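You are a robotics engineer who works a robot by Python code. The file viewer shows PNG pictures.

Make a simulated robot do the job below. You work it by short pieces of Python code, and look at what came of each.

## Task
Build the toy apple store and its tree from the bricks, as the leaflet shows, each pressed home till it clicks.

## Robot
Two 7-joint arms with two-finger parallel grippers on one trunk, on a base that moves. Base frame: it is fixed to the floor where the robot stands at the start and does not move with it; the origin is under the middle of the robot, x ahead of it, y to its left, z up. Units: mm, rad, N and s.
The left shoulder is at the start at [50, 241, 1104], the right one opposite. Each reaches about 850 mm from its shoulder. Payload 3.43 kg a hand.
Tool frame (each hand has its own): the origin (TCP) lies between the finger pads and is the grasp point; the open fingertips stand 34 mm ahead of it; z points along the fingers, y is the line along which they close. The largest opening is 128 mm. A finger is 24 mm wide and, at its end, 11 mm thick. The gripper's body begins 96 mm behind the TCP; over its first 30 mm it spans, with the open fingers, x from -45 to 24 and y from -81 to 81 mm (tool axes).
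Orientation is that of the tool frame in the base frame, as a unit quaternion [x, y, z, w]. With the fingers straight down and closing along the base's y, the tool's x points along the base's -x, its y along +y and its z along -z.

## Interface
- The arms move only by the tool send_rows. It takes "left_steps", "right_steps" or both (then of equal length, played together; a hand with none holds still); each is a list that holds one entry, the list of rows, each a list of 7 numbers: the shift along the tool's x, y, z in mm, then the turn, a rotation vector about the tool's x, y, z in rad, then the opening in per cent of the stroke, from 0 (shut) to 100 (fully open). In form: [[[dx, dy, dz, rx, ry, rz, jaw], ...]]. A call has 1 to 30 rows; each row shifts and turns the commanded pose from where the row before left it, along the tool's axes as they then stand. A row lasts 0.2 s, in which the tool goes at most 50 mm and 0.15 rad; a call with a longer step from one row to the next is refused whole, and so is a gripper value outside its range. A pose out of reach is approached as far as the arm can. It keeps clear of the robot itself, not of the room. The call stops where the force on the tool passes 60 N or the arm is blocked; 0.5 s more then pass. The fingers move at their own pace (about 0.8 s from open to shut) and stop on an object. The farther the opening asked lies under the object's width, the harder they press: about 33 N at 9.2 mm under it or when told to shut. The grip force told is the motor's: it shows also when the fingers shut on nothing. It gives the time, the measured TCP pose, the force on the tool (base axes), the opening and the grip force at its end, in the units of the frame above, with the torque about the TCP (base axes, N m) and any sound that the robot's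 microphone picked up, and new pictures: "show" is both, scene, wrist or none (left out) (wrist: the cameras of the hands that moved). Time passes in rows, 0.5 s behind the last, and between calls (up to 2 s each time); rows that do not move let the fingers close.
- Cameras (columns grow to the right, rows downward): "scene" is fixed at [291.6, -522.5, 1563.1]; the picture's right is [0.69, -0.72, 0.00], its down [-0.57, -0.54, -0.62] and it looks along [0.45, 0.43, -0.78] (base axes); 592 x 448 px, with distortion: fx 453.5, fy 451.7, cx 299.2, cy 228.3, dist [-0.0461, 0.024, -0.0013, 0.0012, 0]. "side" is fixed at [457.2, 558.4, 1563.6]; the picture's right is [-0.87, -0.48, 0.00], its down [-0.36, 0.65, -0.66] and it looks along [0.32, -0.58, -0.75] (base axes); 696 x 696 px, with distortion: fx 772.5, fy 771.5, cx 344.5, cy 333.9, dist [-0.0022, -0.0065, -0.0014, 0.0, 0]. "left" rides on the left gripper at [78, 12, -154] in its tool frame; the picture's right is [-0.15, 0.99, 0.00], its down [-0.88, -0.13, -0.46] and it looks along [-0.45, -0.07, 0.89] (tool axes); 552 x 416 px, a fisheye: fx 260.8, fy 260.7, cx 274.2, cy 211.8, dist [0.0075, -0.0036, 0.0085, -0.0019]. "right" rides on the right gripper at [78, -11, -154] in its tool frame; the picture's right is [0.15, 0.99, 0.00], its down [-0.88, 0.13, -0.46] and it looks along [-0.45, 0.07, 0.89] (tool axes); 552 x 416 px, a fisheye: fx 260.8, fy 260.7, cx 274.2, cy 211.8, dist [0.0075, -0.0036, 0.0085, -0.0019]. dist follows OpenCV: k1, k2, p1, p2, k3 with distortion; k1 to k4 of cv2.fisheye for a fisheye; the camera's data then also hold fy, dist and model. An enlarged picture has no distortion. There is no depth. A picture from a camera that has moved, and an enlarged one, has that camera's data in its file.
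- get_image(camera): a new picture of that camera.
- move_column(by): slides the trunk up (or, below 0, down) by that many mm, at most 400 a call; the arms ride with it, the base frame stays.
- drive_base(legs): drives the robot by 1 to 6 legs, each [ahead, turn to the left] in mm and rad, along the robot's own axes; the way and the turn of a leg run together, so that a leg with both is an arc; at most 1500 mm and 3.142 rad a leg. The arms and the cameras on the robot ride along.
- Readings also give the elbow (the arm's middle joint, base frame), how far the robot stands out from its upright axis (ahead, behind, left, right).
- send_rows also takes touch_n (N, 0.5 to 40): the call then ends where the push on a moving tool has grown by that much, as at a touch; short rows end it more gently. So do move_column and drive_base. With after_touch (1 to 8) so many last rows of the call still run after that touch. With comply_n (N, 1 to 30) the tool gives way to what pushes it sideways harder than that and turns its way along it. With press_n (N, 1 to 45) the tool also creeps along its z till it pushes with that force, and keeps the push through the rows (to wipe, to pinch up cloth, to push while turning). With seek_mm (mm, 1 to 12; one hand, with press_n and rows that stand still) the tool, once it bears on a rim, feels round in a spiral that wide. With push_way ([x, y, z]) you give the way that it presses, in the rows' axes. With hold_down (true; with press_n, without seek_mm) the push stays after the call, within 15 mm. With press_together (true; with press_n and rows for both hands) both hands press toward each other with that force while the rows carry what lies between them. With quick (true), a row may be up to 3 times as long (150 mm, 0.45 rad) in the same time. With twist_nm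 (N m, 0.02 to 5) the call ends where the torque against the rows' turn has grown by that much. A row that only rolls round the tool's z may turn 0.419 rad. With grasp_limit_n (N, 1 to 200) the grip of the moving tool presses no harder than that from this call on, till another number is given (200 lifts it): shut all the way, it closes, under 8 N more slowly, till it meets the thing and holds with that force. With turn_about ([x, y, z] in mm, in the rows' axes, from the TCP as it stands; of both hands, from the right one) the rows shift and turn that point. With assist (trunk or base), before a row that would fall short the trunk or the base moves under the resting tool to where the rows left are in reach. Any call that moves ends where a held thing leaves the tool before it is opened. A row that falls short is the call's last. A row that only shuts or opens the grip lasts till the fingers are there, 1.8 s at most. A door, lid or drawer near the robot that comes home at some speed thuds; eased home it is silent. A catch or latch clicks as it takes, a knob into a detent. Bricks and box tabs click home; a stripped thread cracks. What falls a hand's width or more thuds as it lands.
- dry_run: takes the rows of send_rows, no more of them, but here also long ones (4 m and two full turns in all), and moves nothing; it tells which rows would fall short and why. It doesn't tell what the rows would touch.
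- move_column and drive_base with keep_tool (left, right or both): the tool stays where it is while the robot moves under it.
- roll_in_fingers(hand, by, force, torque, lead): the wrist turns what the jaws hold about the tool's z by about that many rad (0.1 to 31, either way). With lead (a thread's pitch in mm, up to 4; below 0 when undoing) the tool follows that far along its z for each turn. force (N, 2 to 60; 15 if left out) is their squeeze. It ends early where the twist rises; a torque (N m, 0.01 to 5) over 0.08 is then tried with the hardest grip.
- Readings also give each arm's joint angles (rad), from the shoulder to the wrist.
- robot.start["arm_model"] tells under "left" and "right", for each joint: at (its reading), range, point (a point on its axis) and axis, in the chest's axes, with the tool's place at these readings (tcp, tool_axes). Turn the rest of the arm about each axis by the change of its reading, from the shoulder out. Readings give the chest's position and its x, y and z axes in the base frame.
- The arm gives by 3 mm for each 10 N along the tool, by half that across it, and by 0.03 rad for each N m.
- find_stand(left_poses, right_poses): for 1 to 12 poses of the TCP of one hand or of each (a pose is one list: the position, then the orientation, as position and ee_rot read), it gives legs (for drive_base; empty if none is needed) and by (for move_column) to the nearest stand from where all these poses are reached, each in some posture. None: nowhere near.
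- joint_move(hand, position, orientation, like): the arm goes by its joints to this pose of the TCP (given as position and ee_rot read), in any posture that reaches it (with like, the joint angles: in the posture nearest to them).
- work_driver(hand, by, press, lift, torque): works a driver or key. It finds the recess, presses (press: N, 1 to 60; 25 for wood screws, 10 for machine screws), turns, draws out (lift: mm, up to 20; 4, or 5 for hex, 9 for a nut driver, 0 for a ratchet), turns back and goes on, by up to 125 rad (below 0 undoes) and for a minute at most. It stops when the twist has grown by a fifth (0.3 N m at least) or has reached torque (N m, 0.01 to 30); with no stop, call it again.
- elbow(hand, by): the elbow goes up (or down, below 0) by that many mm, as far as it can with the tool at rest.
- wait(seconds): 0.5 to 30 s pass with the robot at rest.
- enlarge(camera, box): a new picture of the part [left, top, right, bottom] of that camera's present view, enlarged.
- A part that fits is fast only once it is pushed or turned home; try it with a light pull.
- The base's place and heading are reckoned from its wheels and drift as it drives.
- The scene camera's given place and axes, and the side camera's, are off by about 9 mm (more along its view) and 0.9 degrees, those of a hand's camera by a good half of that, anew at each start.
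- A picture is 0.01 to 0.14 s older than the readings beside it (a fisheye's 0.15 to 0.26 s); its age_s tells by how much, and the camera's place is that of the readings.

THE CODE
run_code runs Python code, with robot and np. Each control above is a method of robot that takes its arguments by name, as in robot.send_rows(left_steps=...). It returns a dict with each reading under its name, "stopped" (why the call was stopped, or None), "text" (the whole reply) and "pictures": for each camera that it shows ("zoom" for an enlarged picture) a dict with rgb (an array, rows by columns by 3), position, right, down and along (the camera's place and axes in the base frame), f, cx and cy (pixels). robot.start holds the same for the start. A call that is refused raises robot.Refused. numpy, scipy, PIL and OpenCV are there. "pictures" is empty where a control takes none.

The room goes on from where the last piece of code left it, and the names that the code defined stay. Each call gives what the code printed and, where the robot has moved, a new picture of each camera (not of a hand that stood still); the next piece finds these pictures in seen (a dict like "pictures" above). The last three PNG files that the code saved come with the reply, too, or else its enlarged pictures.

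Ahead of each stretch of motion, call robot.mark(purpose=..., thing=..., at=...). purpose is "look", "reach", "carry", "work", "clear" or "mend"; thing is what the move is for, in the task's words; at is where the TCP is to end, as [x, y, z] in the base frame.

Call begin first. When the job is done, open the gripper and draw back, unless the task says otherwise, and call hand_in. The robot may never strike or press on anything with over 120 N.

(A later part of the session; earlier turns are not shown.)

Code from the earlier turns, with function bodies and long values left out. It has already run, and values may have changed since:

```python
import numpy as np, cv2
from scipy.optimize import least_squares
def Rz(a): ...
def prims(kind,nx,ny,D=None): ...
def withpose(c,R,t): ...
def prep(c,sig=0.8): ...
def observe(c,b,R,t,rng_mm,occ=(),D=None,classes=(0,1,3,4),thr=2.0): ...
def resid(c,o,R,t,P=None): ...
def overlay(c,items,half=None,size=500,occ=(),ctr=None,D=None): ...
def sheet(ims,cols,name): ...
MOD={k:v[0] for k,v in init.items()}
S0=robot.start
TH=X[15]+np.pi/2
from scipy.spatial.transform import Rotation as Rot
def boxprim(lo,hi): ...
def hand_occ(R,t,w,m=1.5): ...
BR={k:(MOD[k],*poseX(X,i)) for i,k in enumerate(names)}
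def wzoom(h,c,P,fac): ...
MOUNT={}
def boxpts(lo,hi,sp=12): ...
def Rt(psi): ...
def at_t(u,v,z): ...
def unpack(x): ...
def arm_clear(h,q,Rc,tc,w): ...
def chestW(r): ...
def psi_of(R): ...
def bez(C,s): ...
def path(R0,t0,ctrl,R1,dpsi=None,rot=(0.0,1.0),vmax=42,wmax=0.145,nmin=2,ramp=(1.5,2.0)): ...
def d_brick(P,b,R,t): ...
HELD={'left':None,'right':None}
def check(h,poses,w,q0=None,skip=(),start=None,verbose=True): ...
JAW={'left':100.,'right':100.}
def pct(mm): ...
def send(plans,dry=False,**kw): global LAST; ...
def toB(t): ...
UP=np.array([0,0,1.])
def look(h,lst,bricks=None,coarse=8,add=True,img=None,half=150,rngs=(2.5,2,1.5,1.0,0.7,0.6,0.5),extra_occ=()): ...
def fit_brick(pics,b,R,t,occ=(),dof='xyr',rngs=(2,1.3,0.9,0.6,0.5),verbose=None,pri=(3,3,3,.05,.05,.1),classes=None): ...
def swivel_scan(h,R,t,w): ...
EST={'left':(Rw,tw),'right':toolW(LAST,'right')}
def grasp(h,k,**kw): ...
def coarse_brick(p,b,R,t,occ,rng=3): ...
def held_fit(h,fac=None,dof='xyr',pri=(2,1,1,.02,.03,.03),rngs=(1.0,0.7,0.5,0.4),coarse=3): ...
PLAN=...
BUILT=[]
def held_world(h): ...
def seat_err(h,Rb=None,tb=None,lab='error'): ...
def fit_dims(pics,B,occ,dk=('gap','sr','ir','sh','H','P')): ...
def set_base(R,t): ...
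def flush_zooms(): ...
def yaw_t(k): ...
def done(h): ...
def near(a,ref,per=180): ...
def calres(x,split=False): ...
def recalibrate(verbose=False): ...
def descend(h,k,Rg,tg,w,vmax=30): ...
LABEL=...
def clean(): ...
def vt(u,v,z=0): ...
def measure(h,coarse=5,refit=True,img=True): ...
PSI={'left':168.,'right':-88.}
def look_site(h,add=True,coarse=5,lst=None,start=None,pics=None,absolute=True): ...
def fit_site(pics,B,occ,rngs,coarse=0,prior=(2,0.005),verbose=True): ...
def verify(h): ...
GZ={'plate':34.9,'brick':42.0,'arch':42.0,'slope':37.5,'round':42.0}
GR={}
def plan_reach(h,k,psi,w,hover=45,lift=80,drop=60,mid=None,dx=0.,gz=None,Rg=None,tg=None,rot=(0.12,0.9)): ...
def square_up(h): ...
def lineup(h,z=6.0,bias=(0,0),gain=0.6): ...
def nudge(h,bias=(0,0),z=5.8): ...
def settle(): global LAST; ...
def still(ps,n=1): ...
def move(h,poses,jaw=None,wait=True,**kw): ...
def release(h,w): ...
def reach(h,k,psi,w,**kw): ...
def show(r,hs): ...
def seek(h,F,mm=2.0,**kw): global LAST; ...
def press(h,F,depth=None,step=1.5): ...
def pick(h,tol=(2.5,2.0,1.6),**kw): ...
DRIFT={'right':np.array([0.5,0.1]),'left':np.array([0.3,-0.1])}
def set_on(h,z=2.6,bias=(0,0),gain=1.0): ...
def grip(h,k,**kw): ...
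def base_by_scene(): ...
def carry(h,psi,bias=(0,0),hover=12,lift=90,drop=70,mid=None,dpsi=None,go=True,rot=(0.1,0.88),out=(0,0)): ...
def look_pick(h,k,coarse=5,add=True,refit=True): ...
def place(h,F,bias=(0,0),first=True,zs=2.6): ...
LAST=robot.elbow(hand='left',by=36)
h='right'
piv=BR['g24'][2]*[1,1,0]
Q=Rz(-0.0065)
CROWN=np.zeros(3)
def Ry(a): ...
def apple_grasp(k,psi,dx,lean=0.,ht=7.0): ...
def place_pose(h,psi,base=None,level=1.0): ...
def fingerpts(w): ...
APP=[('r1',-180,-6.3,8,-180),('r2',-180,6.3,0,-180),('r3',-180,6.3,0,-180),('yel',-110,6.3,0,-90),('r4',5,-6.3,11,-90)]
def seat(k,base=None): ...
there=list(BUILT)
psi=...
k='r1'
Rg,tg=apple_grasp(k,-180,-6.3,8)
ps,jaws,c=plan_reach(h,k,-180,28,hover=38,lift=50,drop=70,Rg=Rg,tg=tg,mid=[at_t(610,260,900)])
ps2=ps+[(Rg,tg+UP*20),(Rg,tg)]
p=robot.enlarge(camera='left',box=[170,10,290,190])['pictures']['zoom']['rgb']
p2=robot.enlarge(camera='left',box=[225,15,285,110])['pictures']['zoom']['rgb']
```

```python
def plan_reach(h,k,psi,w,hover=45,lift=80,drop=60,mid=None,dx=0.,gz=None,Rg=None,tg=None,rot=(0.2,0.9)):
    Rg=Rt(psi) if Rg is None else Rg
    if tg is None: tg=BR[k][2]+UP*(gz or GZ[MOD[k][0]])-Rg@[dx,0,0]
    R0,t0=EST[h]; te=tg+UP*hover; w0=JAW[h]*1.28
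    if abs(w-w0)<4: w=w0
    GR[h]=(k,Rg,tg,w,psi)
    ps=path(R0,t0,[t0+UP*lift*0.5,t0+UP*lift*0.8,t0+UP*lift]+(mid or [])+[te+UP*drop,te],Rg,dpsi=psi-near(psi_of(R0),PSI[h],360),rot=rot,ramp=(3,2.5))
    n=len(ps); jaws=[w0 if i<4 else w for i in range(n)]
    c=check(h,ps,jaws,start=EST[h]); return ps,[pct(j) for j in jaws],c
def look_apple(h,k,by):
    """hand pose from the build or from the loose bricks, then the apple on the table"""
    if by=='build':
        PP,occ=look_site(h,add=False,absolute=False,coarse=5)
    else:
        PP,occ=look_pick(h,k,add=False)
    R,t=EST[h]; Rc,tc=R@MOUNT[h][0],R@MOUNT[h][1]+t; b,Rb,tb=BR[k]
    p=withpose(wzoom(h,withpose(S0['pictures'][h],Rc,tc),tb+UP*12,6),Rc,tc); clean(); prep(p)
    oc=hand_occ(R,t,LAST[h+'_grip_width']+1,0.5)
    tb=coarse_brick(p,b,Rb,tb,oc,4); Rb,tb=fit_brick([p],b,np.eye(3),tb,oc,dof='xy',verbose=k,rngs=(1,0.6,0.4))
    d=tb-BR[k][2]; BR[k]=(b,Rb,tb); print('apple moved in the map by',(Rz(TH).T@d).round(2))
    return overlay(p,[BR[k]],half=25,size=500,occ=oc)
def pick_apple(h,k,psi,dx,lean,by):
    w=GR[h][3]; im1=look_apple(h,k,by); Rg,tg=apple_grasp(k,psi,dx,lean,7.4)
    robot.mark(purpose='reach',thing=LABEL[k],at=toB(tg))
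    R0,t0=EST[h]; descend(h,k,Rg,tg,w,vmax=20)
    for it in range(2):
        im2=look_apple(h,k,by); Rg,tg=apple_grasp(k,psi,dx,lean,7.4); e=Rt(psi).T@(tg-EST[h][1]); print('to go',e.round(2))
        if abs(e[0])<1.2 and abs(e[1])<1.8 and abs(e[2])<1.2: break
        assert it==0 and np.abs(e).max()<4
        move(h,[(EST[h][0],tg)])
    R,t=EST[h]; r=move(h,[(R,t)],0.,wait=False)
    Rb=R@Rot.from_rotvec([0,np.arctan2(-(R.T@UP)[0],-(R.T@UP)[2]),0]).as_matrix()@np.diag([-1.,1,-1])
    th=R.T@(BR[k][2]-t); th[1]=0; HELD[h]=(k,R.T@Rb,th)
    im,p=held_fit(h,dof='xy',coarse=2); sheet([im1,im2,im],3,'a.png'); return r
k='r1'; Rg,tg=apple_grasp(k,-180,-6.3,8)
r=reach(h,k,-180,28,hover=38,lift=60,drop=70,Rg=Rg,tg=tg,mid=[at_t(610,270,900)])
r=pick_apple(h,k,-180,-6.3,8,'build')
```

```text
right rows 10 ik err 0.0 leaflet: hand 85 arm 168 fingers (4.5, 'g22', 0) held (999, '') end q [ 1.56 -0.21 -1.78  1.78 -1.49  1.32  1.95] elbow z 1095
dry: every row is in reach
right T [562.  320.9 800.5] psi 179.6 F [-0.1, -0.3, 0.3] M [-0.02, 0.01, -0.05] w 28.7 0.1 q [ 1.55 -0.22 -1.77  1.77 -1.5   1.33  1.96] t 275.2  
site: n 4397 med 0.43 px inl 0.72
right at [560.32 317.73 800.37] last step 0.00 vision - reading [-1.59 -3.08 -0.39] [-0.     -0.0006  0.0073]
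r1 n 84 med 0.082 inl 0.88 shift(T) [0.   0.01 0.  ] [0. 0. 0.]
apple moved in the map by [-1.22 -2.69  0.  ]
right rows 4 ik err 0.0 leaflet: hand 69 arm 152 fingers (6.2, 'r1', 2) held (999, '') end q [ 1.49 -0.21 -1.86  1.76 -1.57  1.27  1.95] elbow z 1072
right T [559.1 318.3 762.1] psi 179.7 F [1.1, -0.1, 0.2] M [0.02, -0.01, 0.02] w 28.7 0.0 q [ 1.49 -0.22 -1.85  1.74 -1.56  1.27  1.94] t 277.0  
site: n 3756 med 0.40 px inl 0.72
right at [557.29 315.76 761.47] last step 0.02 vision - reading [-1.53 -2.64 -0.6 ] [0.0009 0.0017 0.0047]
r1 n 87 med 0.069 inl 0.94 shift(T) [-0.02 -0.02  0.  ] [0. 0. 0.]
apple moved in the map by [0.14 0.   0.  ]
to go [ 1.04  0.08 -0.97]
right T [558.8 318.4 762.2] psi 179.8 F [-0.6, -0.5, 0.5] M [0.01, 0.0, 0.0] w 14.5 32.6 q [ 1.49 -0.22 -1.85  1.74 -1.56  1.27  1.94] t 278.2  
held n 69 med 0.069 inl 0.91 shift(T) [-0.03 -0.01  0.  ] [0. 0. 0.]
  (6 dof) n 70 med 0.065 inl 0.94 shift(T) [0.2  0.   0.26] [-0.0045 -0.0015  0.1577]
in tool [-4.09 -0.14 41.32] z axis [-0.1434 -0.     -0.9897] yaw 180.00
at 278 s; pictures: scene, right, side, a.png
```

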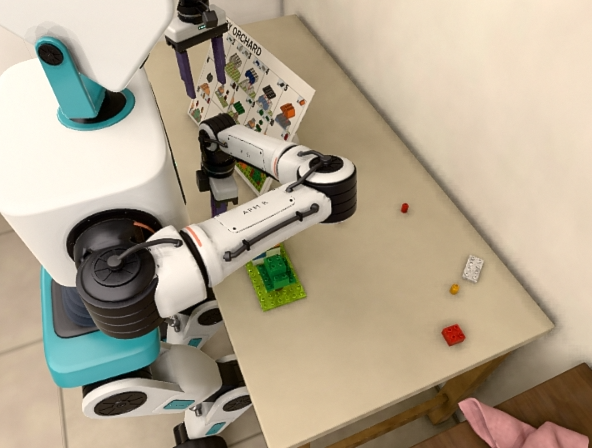

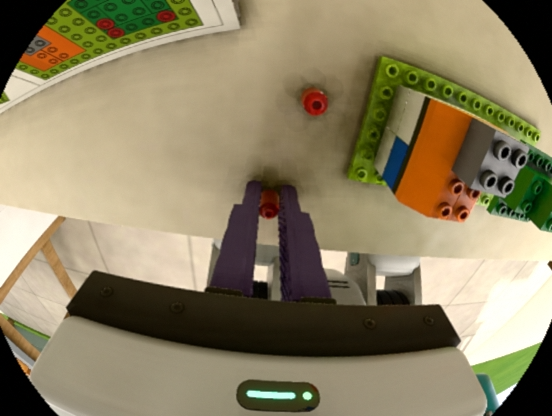

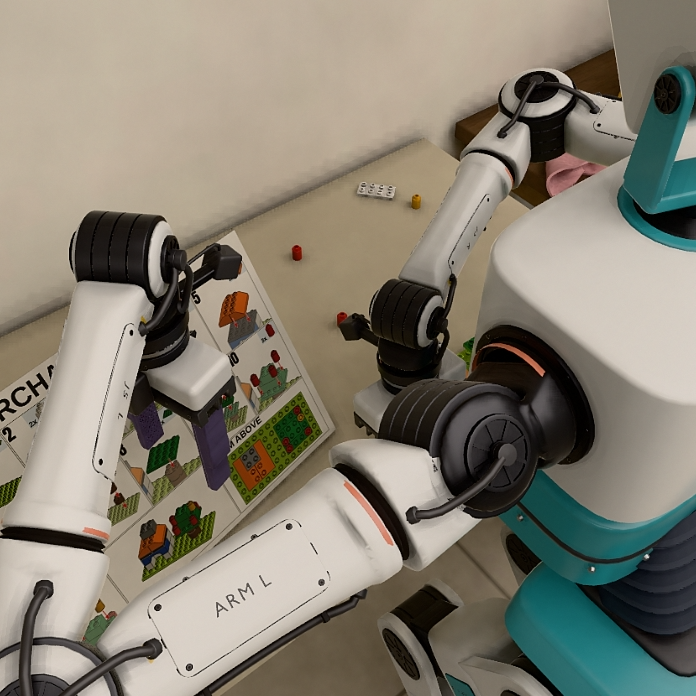

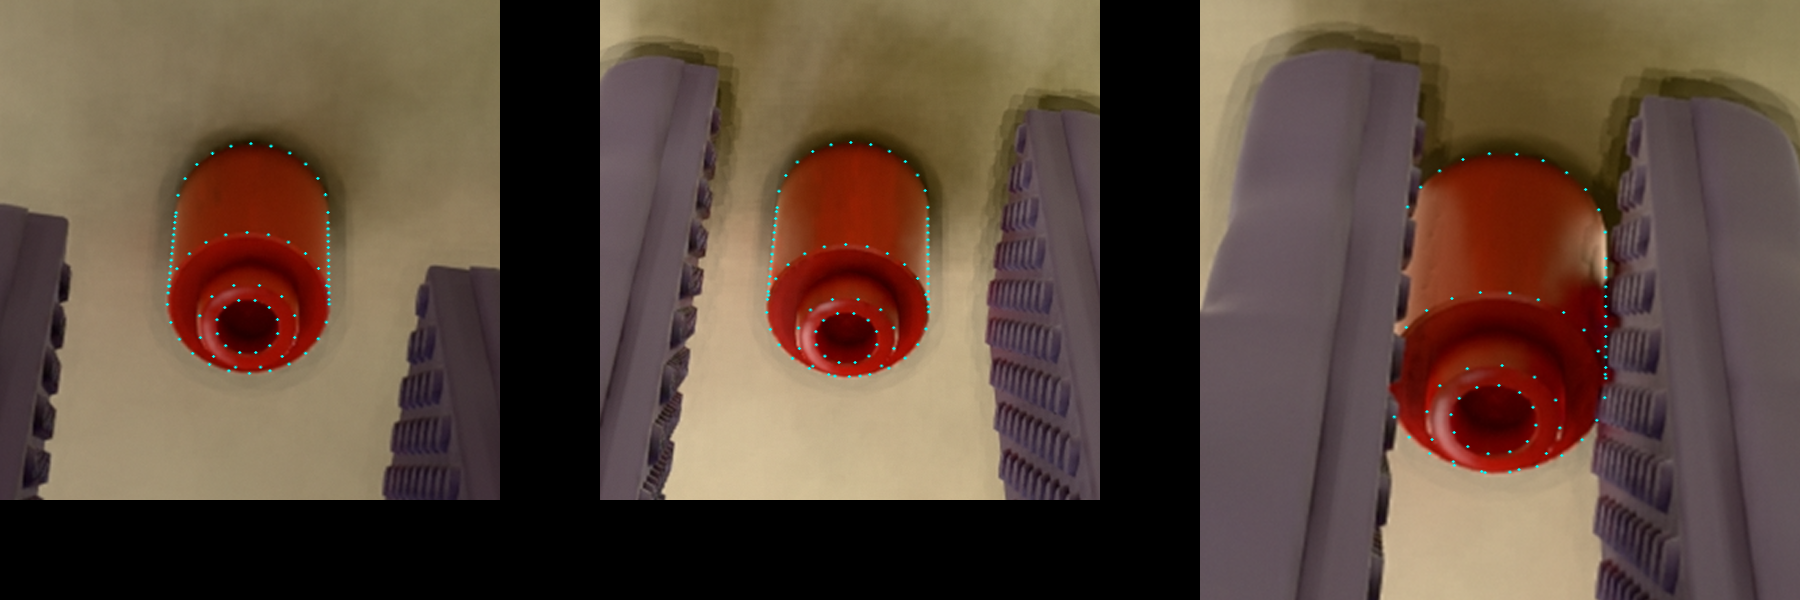

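```python
def shift_map(h,du,dv,yaw):
    piv=BR['base'][2]*[1,1,0]; Q=Rz(yaw); d=vt(du,dv)
    set_base(Q@BR['base'][1],Q@(BR['base'][2]-piv)+piv+d); EST[h]=(Q@EST[h][0],Q@(EST[h][1]-piv)+piv+d)
shift_map(h,0.8,2.2,-0.005)
def crown_fit(h,apply=True):
    global CROWN
    R,t=EST[h]; Rc,tc=R@MOUNT[h][0],R@MOUNT[h][1]+t
    p=withpose(wzoom(h,withpose(S0['pictures'][h],Rc,tc),BR['g24'][2]+UP*15,3.8),Rc,tc); clean(); prep(p)
    occ=hand_occ(R,t,LAST[h+'_grip_width'],1.2)
    if HELD[h]: Rb,tb=held_world(h); occ.append((boxprim((-9,-9,-1),(9,9,25)),Rb,tb))
    G=[j for j in BUILT if PLAN[j][0]>6 and PLAN[j][2]>40]; d=np.zeros(3)
    for rng in (0.8,0.6,0.5,0.4):
        O=[(j,observe(p,MOD[j],BR[j][1],BR[j][2]+d,rng,occ+[(prims(*MOD[i]),BR[i][1],BR[i][2]+d) for i in BUILT if i!=j],classes=(0,1,3,4))) for j in G]
        O=[(j,o) for j,o in O if o is not None and len(o['idx'])>3]
        s=least_squares(lambda v:np.concatenate([resid(p,o,BR[j][1],BR[j][2]+v)/0.12 for j,o in O]+[v/[0.5,0.5,0.1]]),d,loss='cauchy'); d=s.x
    print('crown shift',(Rz(TH).T@d).round(2),'n',len(s.fun),'med %.3f'%(np.median(abs(s.fun))*0.12))
    if apply: CROWN=CROWN+BR['base'][1].T@d; set_base(*BR['base'][1:])
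    items=[BR[j] for j in G]
    return overlay(p,items,half=48,size=700,occ=occ+[(prims(*MOD[i]),*BR[i][1:]) for i in G],ctr=BR['g24'][2]+UP*15)
def measure_a(h,coarse=4,refit=False):
    PP,occ=look_site(h,coarse=coarse,add=False,absolute=False); ims=[]
    im=crown_fit(h); ims.append(im)
    if refit: im,p=held_fit(h,coarse=0,dof='xy'); ims.append(im)
    sheet(ims,2,'a.png'); return seat_err(h)
r=carry(h,-180,bias=(6,0),hover=10,lift=130,drop=85,mid=[at_t(660,220,900)])
e,yw=measure_a(h,5,True)
```

```text
right rows 12 ik err 0.0 leaflet: hand 71 arm 154 fingers (7.2, 'g22', 10) held (5.9, 'g44', 11) end q [ 1.57  0.6  -1.73  2.11 -1.51  1.45  1.48] elbow z 1098
dry: every row is in reach
end psi -180.5
right T [664.1  93.6 820.9] psi 179.2 F [-0.6, 0.0, 0.3] M [0.02, 0.05, -0.03] w 14.5 33.1 q [ 1.57  0.6  -1.73  2.1  -1.51  1.44  1.49] t 281.0  
site: n 3962 med 0.35 px inl 0.84
right at [665.11  93.63 820.74] last step 0.02 vision - reading [ 0.88 -0.23 -0.21] [ 0.0024  0.0038 -0.    ]
crown shift [ 0.15 -0.13  0.07] n 219 med 0.083
held n 68 med 0.046 inl 0.90 shift(T) [-0.02 -0.08  0.  ] [0. 0. 0.]
  (6 dof) n 68 med 0.041 inl 0.90 shift(T) [0.23 0.02 0.33] [0.0001 0.0004 0.0072]
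in tool [-4.11 -0.06 41.32] z axis [-0.1434  0.     -0.9897] yaw 180.00
error u,v,z [6.4  1.78 8.37] yaw 0.0000 tilt [ 0.0018 -0.005 ]
at 282 s; pictures: scene, right, side, a.png
```

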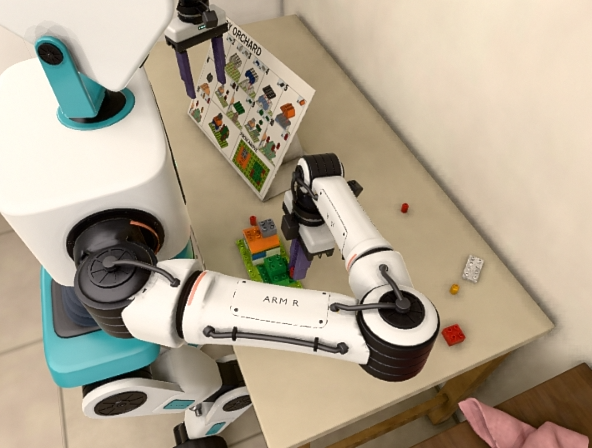

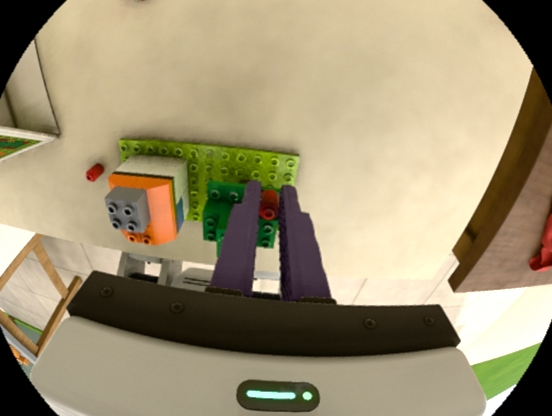

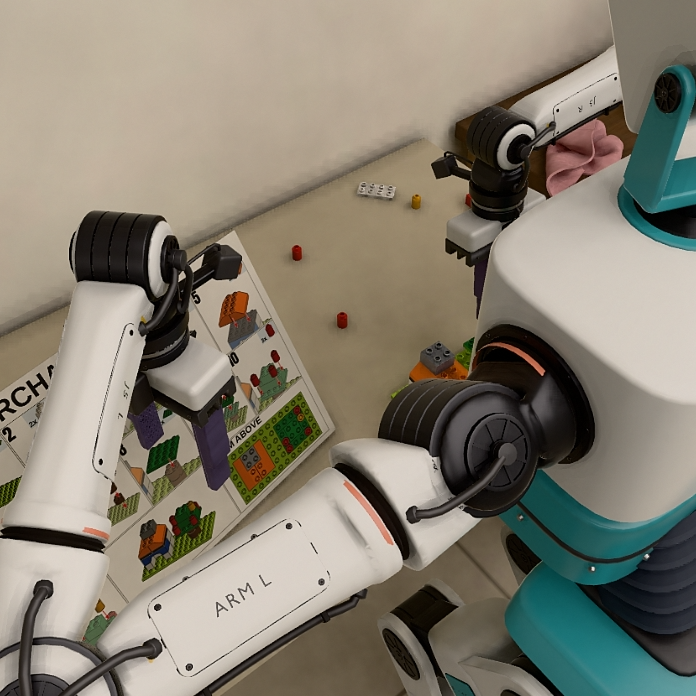

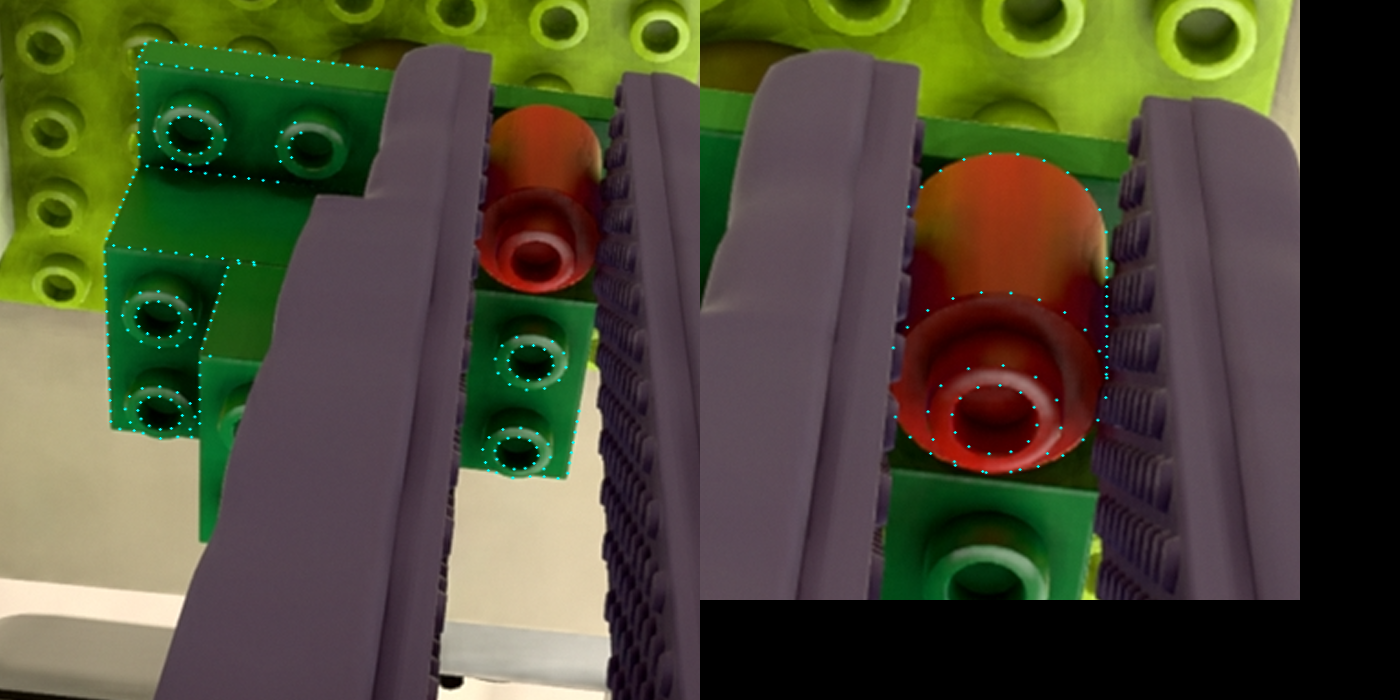

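```python
def seat_apple(h,bias):
    e,yw=seat_err(h)
    if np.hypot(*(e[:2]-bias))>1.0 or e[2]>8.8:
        lineup(h,z=5.9,bias=bias); e,yw=measure_a(h,3)
    assert np.hypot(*e[:2])<1.8
    for it in range(3):
        set_on(h,z=3.0,bias=np.array(bias)*0.5); print('force',LAST[h+'_mean force']); e,yw=measure_a(h,3)
        if e[2]<3.85 and np.hypot(*e[:2])<0.55: return e
    raise RuntimeError('not on the stud')
e=seat_apple(h,(0.25,0))
r=press(h,7,step=0.7)
e,yw=measure_a(h,3,True)
```

```text
error u,v,z [6.4  1.78 8.37] yaw 0.0000 tilt [ 0.0018 -0.005 ]
right T [657.9  89.2 817.5] psi 179.8 F [0.3, -0.7, -0.5] M [-0.02, -0.02, -0.02] w 14.5 33.1 q [ 1.56  0.61 -1.74  2.13 -1.52  1.44  1.49] t 282.5  
site: n 4034 med 0.33 px inl 0.84
right at [658.7   90.39 818.9 ] last step 0.03 vision - reading [0.66 1.14 1.06] [0.0021 0.0043 0.0036]
crown shift [-0.04 -0.05 -0.01] n 250 med 0.085
error u,v,z [ 0.01 -1.51  6.55] yaw 0.0000 tilt [ 0.0023 -0.0053]
right T [658.8  91.8 816.1] psi 179.8 F [-0.3, -0.5, 1.8] M [0.01, 0.03, 0.01] w 14.5 33.3 q [ 1.56  0.61 -1.74  2.13 -1.53  1.43  1.5 ] t 283.8  
force [0.17, -0.02, 1.84]
site: n 4008 med 0.33 px inl 0.84
right at [658.88  91.84 815.57] last step 0.02 vision - reading [ 0.07  0.08 -0.57] [0.0022 0.0039 0.0038]
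crown shift [ 0.05 -0.01 -0.02] n 238 med 0.084
error u,v,z [ 0.16 -0.06  3.23] yaw 0.0000 tilt [ 0.0019 -0.0055]
right T [657.3  92.1 812.2] psi 179.8 F [-0.5, -0.3, 0.2] M [0.0, 0.05, -0.03] w 14.5 33.0 q [ 1.55  0.61 -1.74  2.13 -1.54  1.43  1.5 ] t 286.6 stopped in row 9 (right hand): the force on the tool changed by as much as  click
HEARD click
site: n 3958 med 0.34 px inl 0.83
right at [658.96  91.84 812.53] last step 0.02 vision - reading [ 1.69 -0.23  0.29] [0.0011 0.0045 0.0044]
crown shift [ 0.07 -0.06  0.05] n 246 med 0.085
held n 69 med 0.054 inl 0.90 shift(T) [-0.    0.01  0.  ] [0. 0. 0.]
  (6 dof) n 70 med 0.052 inl 0.89 shift(T) [-0.02 -0.01 -0.04] [ 0.0038 -0.002   0.0061]
in tool [-4.11 -0.06 41.32] z axis [-0.1434  0.     -0.9897] yaw 180.00
error u,v,z [ 0.14 -0.04  0.14] yaw 0.0000 tilt [ 0.0025 -0.0044]
at 287 s; pictures: scene, right, side, a.png
```

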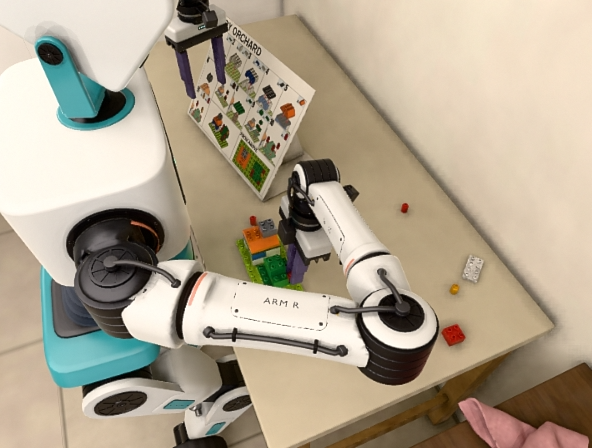

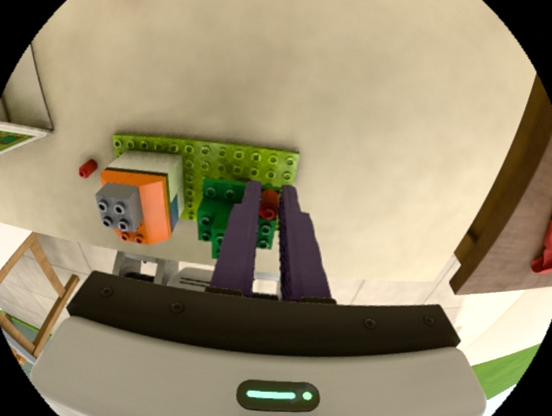

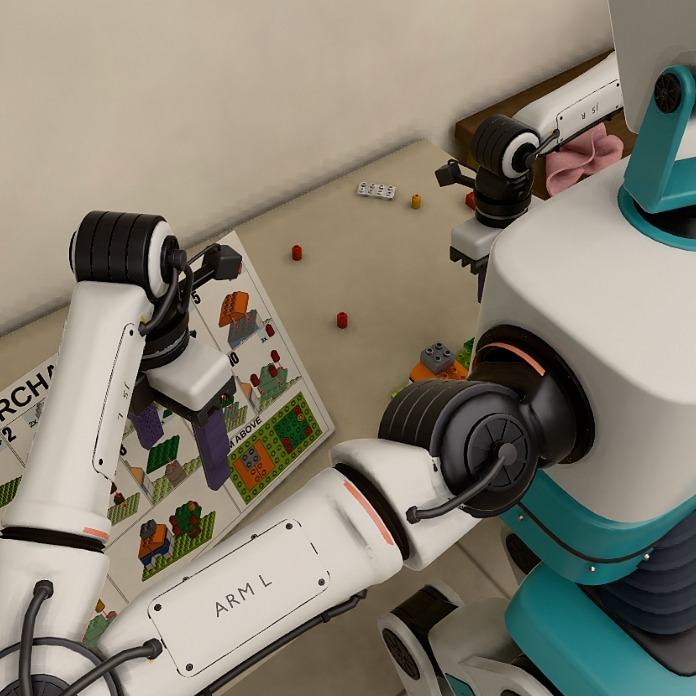

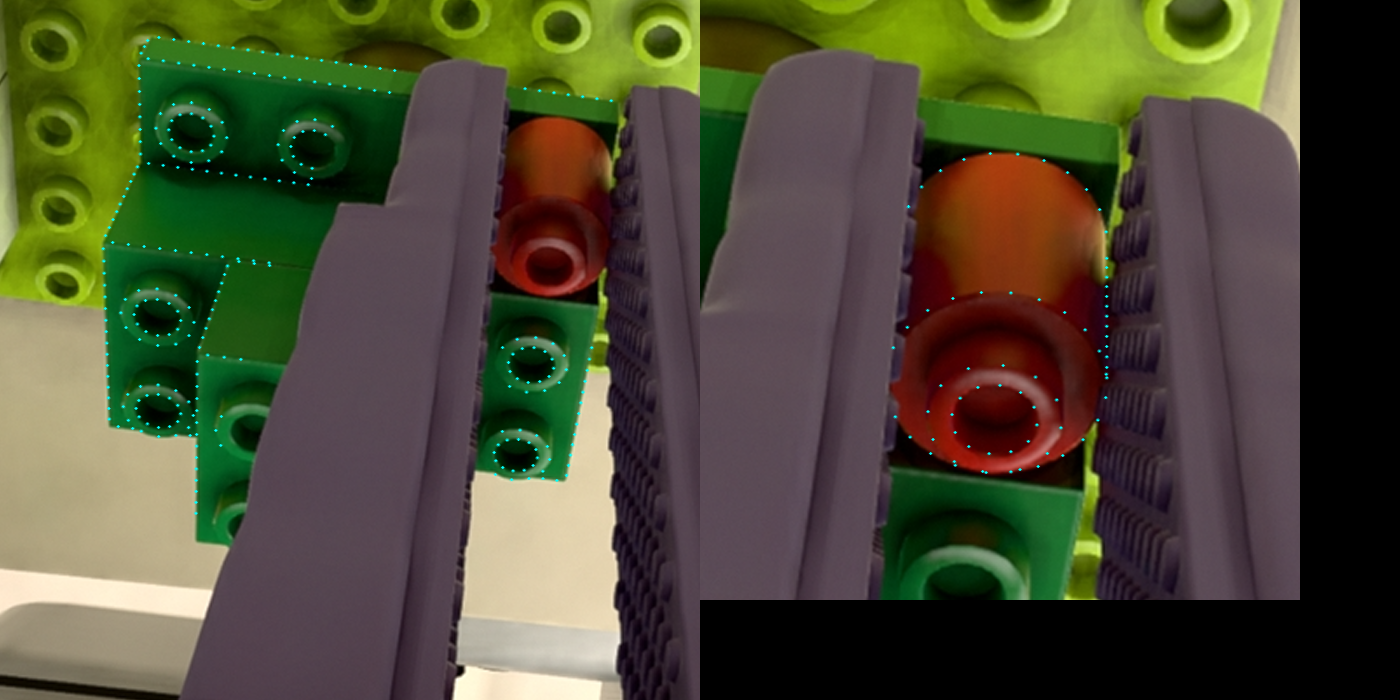

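```python
import inspect
h='right'
print(HELD[h]); print(EST[h],PSI[h],JAW)
for k in ['r2','r3','yel','r4','wpl','red22']:
    print(k,BR[k][0],(Rz(TH).T@BR[k][2]).round(1), PLAN.get(k))
```

```text
('r1', array([[-9.89662287e-01, -7.83925270e-16, -1.43417425e-01],
       [ 9.02301470e-16,  1.00000000e+00,  1.27372101e-16],
       [ 1.43417425e-01, -3.53318389e-19, -9.89662287e-01]]), array([-4.11131811, -0.06421821, 41.3240533 ]))
(array([[ 0.90723877, -0.39937428, -0.1319773 ],
       [-0.39451094, -0.91677717,  0.0622956 ],
       [-0.14587303, -0.0044505 , -0.98929331]]), array([ 640.62312215, -179.61889478,  812.53267431])) -180 {'left': 58.59375, 'right': 0.0}
r2 ('round', 1, 1) [632.9 299.7 721.2] (7, 1, 50.85, 0)
r3 ('round', 1, 1) [821.9 230.4 721.2] (10, 1, 50.85, 0)
yel ('round', 1, 1) [966.1 -37.7 721.2] (10, 3, 70.05, 0)
r4 ('round', 1, 1) [984.1 199.  721.2] (7, 2, 70.05, 0)
wpl ('plate', 4, 2) [1037.4   -7.2  721.2] None
red22 ('brick', 2, 2) [ 904.1 -125.6  721.2] None
at 287 s; pictures: none, as the robot has not moved
```

View /tmp

```text
4.0K	/tmp
```

```python
print((Rz(TH).T@EST[h][1]).round(1), LAST['right_joint angles'])
print({k:(PLAN[k],MOD[k]) for k in PLAN})
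```

```text
[659.   91.8 812.5] [1.552, 0.607, -1.745, 2.126, -1.539, 1.428, 1.496]
{'w12b': ((1, 1.5, 6.4, 90), ('brick', 2, 1)), 'w12a': ((4, 1.5, 6.4, 90), ('brick', 2, 1)), 'w24b': ((2.5, 3.5, 6.4, 0), ('brick', 4, 2)), 'w24a': ((2.5, 3.5, 25.6, 0), ('brick', 4, 2)), 'arch': ((2.5, 1.5, 25.6, 0), ('arch', 4, 2)), 'bk2': ((1.5, 2.5, 44.8, 90), ('plate', 4, 2)), 'bk1': ((3.5, 2.5, 44.8, 90), ('plate', 4, 2)), 'or1': ((1.5, 2.5, 51.2, -90), ('slope', 4, 2)), 'or2': ((3.5, 2.5, 51.2, 90), ('slope', 4, 2)), 'grey': ((2.5, 3.5, 70.4, 0), ('brick', 2, 2)), 'br2': ((8.5, 2.5, 6.4, 0), ('round', 2, 2)), 'br1': ((8.5, 2.5, 25.400000000000002, 0), ('round', 2, 2)), 'g44': ((8.5, 2.5, 44.449999999999996, 0), ('plate', 4, 4)), 'g24': ((8.5, 2.5, 50.85, 0), ('brick', 4, 2)), 'g22': ((8.5, 2.5, 70.05000000000001, 0), ('brick', 2, 2)), 'r4': ((7, 2, 70.05, 0), ('round', 1, 1)), 'r3': ((10, 1, 50.85, 0), ('round', 1, 1)), 'r2': ((7, 1, 50.85, 0), ('round', 1, 1)), 'yel': ((10, 3, 70.05, 0), ('round', 1, 1)), 'r1': ((10, 4, 50.85, 0), ('round', 1, 1))}
at 287 s; pictures: none, as the robot has not moved
```

```python
r=release(h,23)
print(r['text'][:600])
def plan_reach(h,k,psi,w,hover=45,lift=80,drop=60,mid=None,dx=0.,gz=None,Rg=None,tg=None,rot=(0.2,0.9),out=(0,0)):
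    Rg=Rt(psi) if Rg is None else Rg
    if tg is None: tg=BR[k][2]+UP*(gz or GZ[MOD[k][0]])-Rg@[dx,0,0]
    R0,t0=EST[h]; te=tg+UP*hover; w0=JAW[h]*1.28; o=vt(*out)
    if abs(w-w0)<4: w=w0
    GR[h]=(k,Rg,tg,w,psi)
    ps=path(R0,t0,[t0+UP*lift*0.5+o*0.7,t0+UP*lift*0.8+o,t0+UP*lift+o]+(mid or [])+[te+UP*drop,te],Rg,dpsi=psi-near(psi_of(R0),PSI[h],360),rot=rot,ramp=(3,2.5))
    n=len(ps); jaws=[w0 if i<4 else w for i in range(n)]
    c=check(h,ps,jaws,start=EST[h]); return ps,[pct(j) for j in jaws],c
k='r2'; Rg,tg=apple_grasp(k,-180,6.3,0)
KW=dict(hover=38,lift=90,drop=110,Rg=Rg,tg=tg,mid=[at_t(630,220,930),at_t(625,300,930)],out=(5,0))
ps,jaws,c=plan_reach(h,k,-180,28,**KW)
print([(Rz(TH).T@p[1]).round(0).tolist() for p in ps]); print(send({h:(ps,jaws,EST[h])},dry=True))
```

```text
right T [657.3  92.1 812.3] psi 179.8 F [0.1, -0.3, -0.2] M [0.03, -0.02, -0.03] w 23.3 0.0 q [ 1.55  0.61 -1.74  2.13 -1.54  1.43  1.5 ] t 287.6  
t: 287.6
left_position: [798.4, 272.6, 954.4]
left_ee_rot: [-0.686, 0.727, 0.0, 0.0]
left_ft_force: [-0.9, 0.1, -1.0]
left_mean force: [0.0, 0.03, 0.32]
left_wrist_torque: [0.0, -0.01, 0.03]
left_grip_width: 74.9
left_grip_force: 0.1
left_joint angles: [2.395, 1.641, -1.998, 2.34, -1.325, 1.888, -0.456]
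left_elbow: [671.1, 525.0, 1093.6]
right_position: [639.0, -181.2, 810.5]
right_ee_rot: [0.977, -0.202, -0.069, -0.016]
right_ft_force: [0.1, -0.3, -0.2]
right_mean force: [-0.43, 0.37, 0.15]
right_wrist_torque: [0.03, -0.02, -0.03]
right_grip_width: 23.3
right_grip_force: 0.0
right_joint angle
right rows 12 ik err 0.0 leaflet: hand 60 arm 147 fingers (1.4, 'g24', 0) held (999, '') end q [ 1.61 -0.13 -1.8   1.77 -1.58  1.34  1.88] elbow z 1110
[[659.0, 92.0, 819.0], [661.0, 92.0, 838.0], [661.0, 100.0, 869.0], [655.0, 129.0, 893.0], [648.0, 165.0, 906.0], [640.0, 202.0, 913.0], [634.0, 240.0, 913.0], [629.0, 277.0, 901.0], [627.0, 296.0, 869.0], [627.0, 300.0, 832.0], [627.0, 300.0, 809.0], [627.0, 300.0, 801.0]]
dry: every row is in reach
True
at 288 s; pictures: scene, right, side
```

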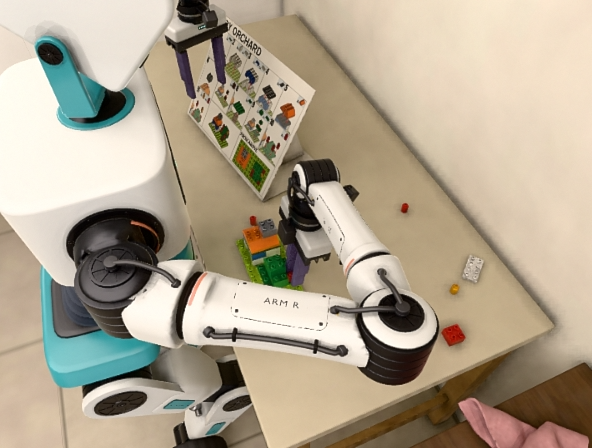

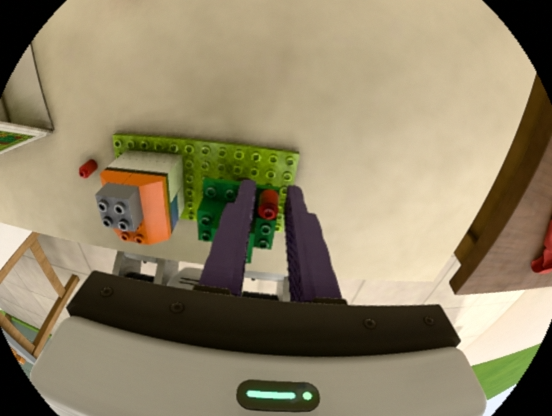

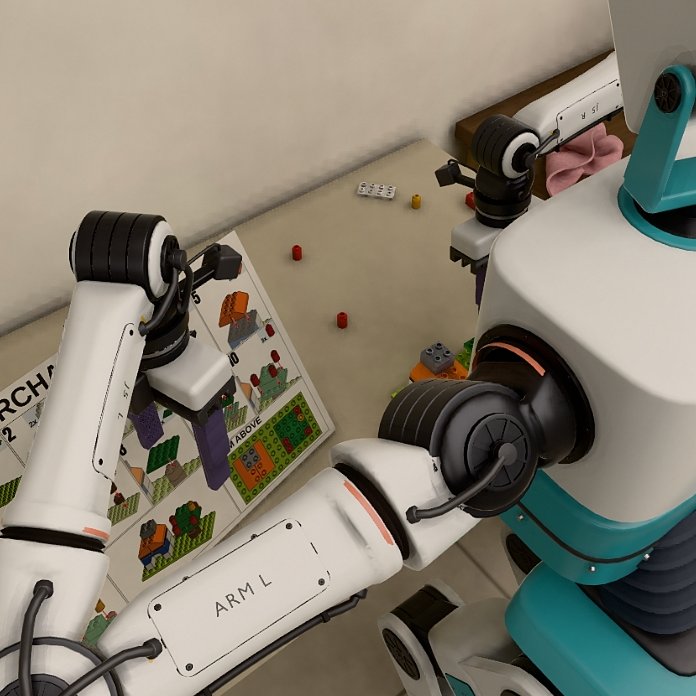

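```python
r=reach(h,k,-180,28,**KW)
im1=look_apple(h,k,'build'); sheet([im1],1,'a.png')
```

```text
right rows 12 ik err 0.0 leaflet: hand 60 arm 147 fingers (1.4, 'g24', 0) held (999, '') end q [ 1.61 -0.13 -1.8   1.77 -1.58  1.34  1.88] elbow z 1110
dry: every row is in reach
right T [627.3 301.  800.2] psi 179.6 F [-0.9, -0.5, 0.8] M [-0.02, -0.01, 0.02] w 28.2 0.1 q [ 1.6  -0.14 -1.81  1.76 -1.59  1.34  1.89] t 290.5  
site: n 4273 med 0.34 px inl 0.80
right at [625.9  300.69 800.16] last step 0.02 vision - reading [-1.38 -0.35 -0.59] [-0.002   0.0002  0.0066]
r2 n 83 med 0.108 inl 0.89 shift(T) [-0.01  0.02  0.  ] [0. 0. 0.]
apple moved in the map by [0.31 0.07 0.  ]
at 291 s; pictures: scene, right, side, a.png
```

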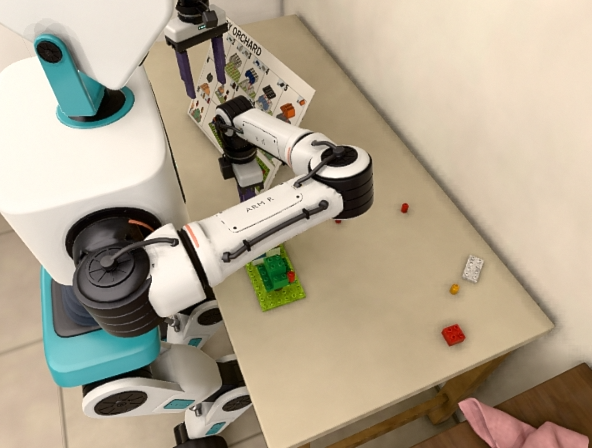

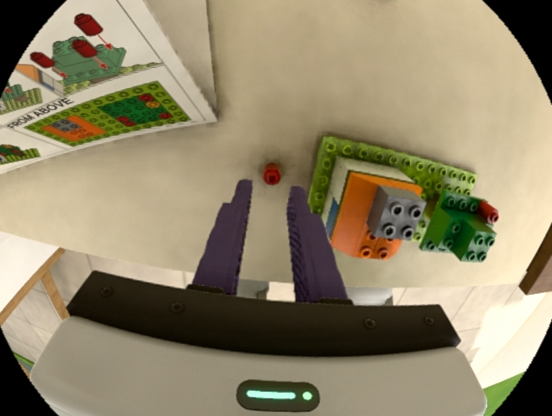

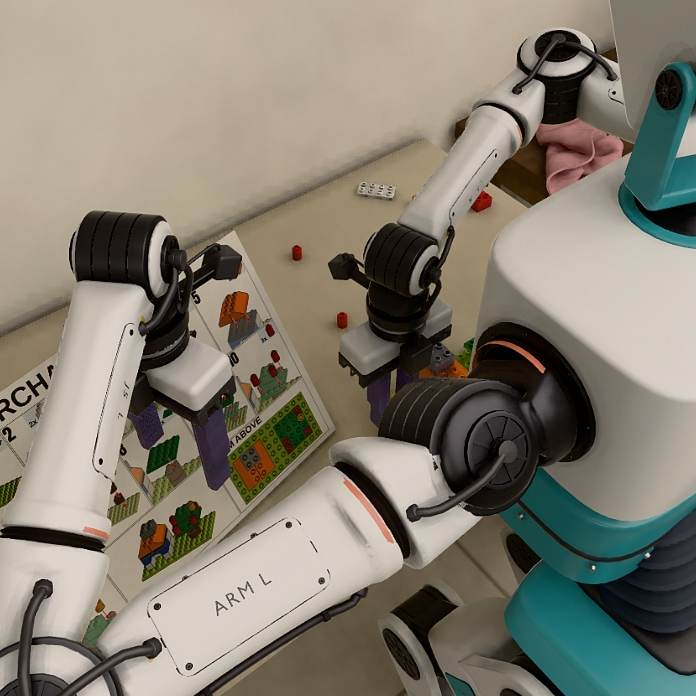

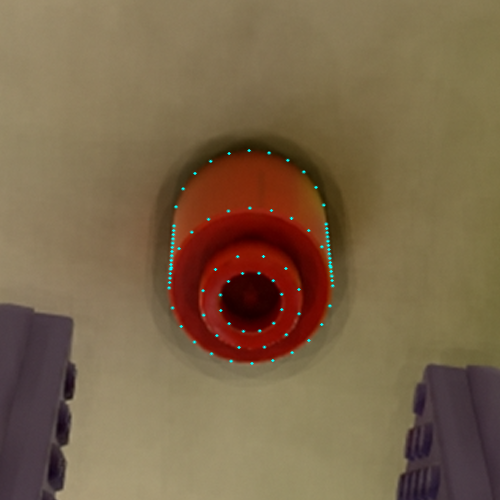

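```python
r=pick_apple(h,k,-180,6.3,0,'build')
print(HELD[h])
carry(h,-180,bias=(-6,0),hover=10,lift=140,drop=85,mid=[at_t(615,290,930),at_t(595,180,920)],go=False)
```

```text
site: n 4276 med 0.34 px inl 0.80
right at [625.9  300.69 800.16] last step 0.02 vision - reading [-1.38 -0.35 -0.59] [-0.002   0.0002  0.0066]
r2 n 84 med 0.092 inl 0.89 shift(T) [-0.13 -0.1   0.  ] [0. 0. 0.]
apple moved in the map by [0.01 0.08 0.  ]
right rows 4 ik err 0.0 leaflet: hand 46 arm 130 fingers (6.2, 'r2', 1) held (999, '') end q [ 1.54 -0.15 -1.88  1.74 -1.66  1.28  1.88] elbow z 1087
right T [627.4 299.2 764.5] psi 179.6 F [-0.1, -0.1, 1.1] M [-0.01, -0.03, -0.04] w 28.2 0.0 q [ 1.54 -0.15 -1.88  1.73 -1.66  1.28  1.89] t 292.1  
site: n 3623 med 0.36 px inl 0.79
right at [626.55 299.54 763.87] last step 0.02 vision - reading [-0.69  0.46 -0.78] [-0.002  -0.      0.0064]
r2 n 87 med 0.090 inl 0.99 shift(T) [-0.01  0.06  0.  ] [0. 0. 0.]
apple moved in the map by [0.13 0.08 0.  ]
to go [ 0.46 -0.44  0.21]
right T [627.4 299.  764.6] psi 179.6 F [0.6, 0.0, 0.3] M [-0.03, 0.01, 0.02] w 14.4 33.5 q [ 1.54 -0.15 -1.88  1.73 -1.66  1.28  1.89] t 293.1  
held n 78 med 0.125 inl 0.91 shift(T) [-0.07 -0.06  0.  ] [0. 0. 0.]
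  (6 dof) n 82 med 0.073 inl 0.85 shift(T) [0.65 0.1  1.05] [ 0.0079 -0.0201 -0.2244]
in tool [ 6.56 -0.07 42.72] z axis [ 0.0026  0.     -1.    ] yaw 180.00
('r2', array([[-9.99996626e-01, -4.71113933e-16,  2.59756606e-03],
       [ 5.27250236e-16,  1.00000000e+00,  8.55267004e-17],
       [-2.59756606e-03, -8.81535492e-17, -9.99996626e-01]]), array([ 6.56262298, -0.07455635, 42.71952387]))
right rows 11 ik err 0.0 leaflet: hand 52 arm 135 fingers (8.7, 'g22', 9) held (5.9, 'g44', 10) end q [ 1.63  0.37 -1.8   2.36 -1.68  1.39  1.98] elbow z 1118
dry: every row is in reach
end psi -180.5
[[627.0, 300.0, 774.0], [626.0, 299.0, 803.0], [625.0, 297.0, 843.0], [621.0, 285.0, 880.0], [613.0, 256.0, 904.0], [604.0, 218.0, 911.0], [596.0, 180.0, 905.0], [590.0, 149.0, 883.0], [589.0, 141.0, 851.0], [588.0, 140.0, 831.0], [588.0, 140.0, 825.0]]
at 293 s; pictures: scene, right, side, a.png
```

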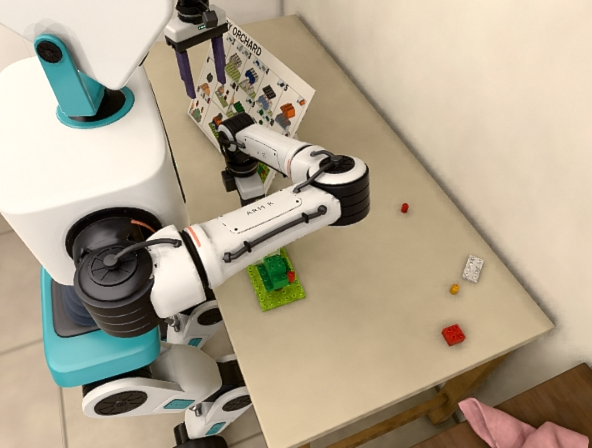

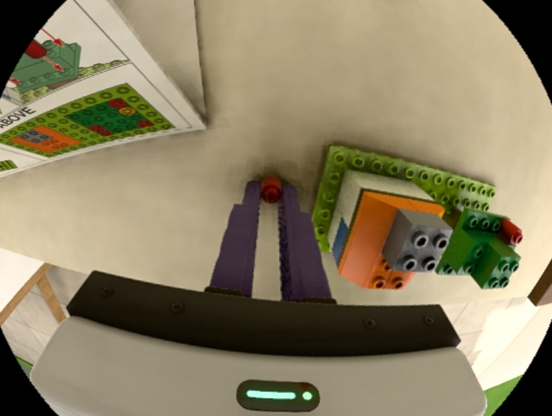

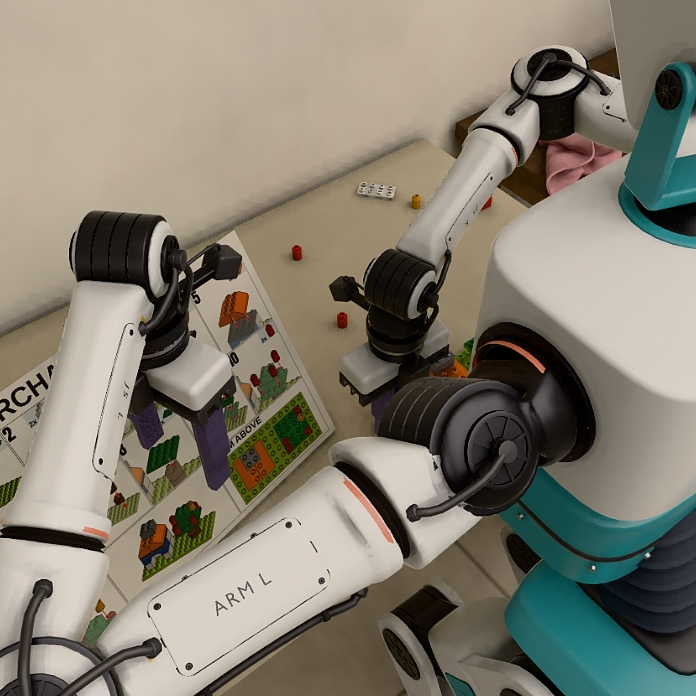

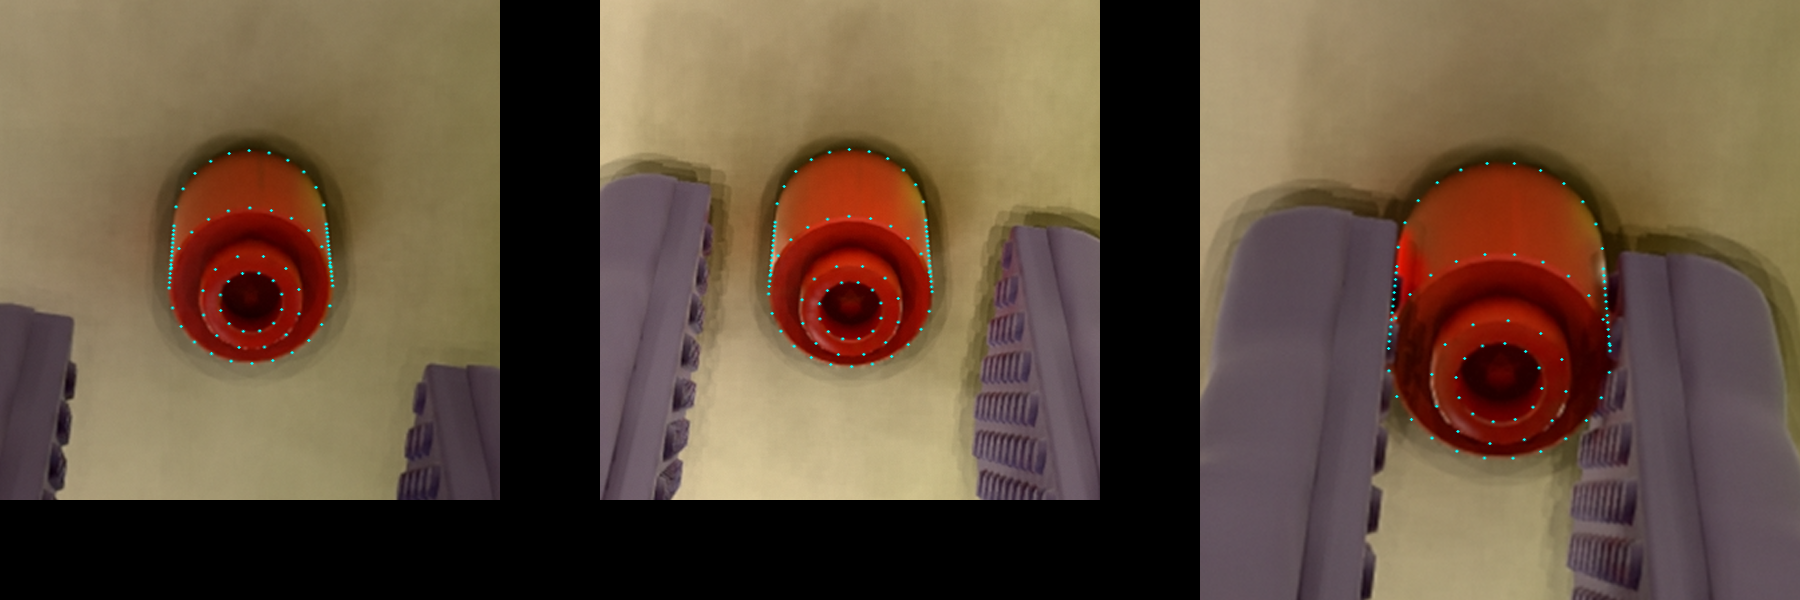

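```python
r=carry(h,-180,bias=(-6,0),hover=10,lift=140,drop=85,mid=[at_t(615,290,930),at_t(595,180,920)])
e,yw=measure_a(h,5,True)
```

```text
right rows 11 ik err 0.0 leaflet: hand 52 arm 135 fingers (8.7, 'g22', 9) held (5.9, 'g44', 10) end q [ 1.63  0.37 -1.8   2.36 -1.68  1.39  1.98] elbow z 1118
dry: every row is in reach
end psi -180.5
right T [587.3 139.  824.8] psi 179.2 F [-0.7, 1.2, 0.3] M [0.02, -0.03, -0.02] w 14.2 32.9 q [ 1.62  0.38 -1.79  2.37 -1.69  1.39  1.99] t 295.8  
site: n 4923 med 0.28 px inl 0.82
right at [587.97 138.57 824.77] last step 0.01 vision - reading [ 0.69 -0.34  0.31] [ 0.0005 -0.0002  0.0063]
crown shift [-0.05 -0.03 -0.01] n 607 med 0.121
held n 70 med 0.073 inl 0.93 shift(T) [0.07 0.03 0.  ] [0. 0. 0.]
  (6 dof) n 70 med 0.056 inl 0.93 shift(T) [-0.45 -0.01 -1.21] [ 0.0047 -0.009  -0.0051]
in tool [ 6.63 -0.11 42.72] z axis [ 0.0026  0.     -1.    ] yaw 180.00
error u,v,z [-6.34 -1.55  9.97] yaw 0.0000 tilt [-0.0002 -0.0071]
at 296 s; pictures: scene, right, side, a.png
```

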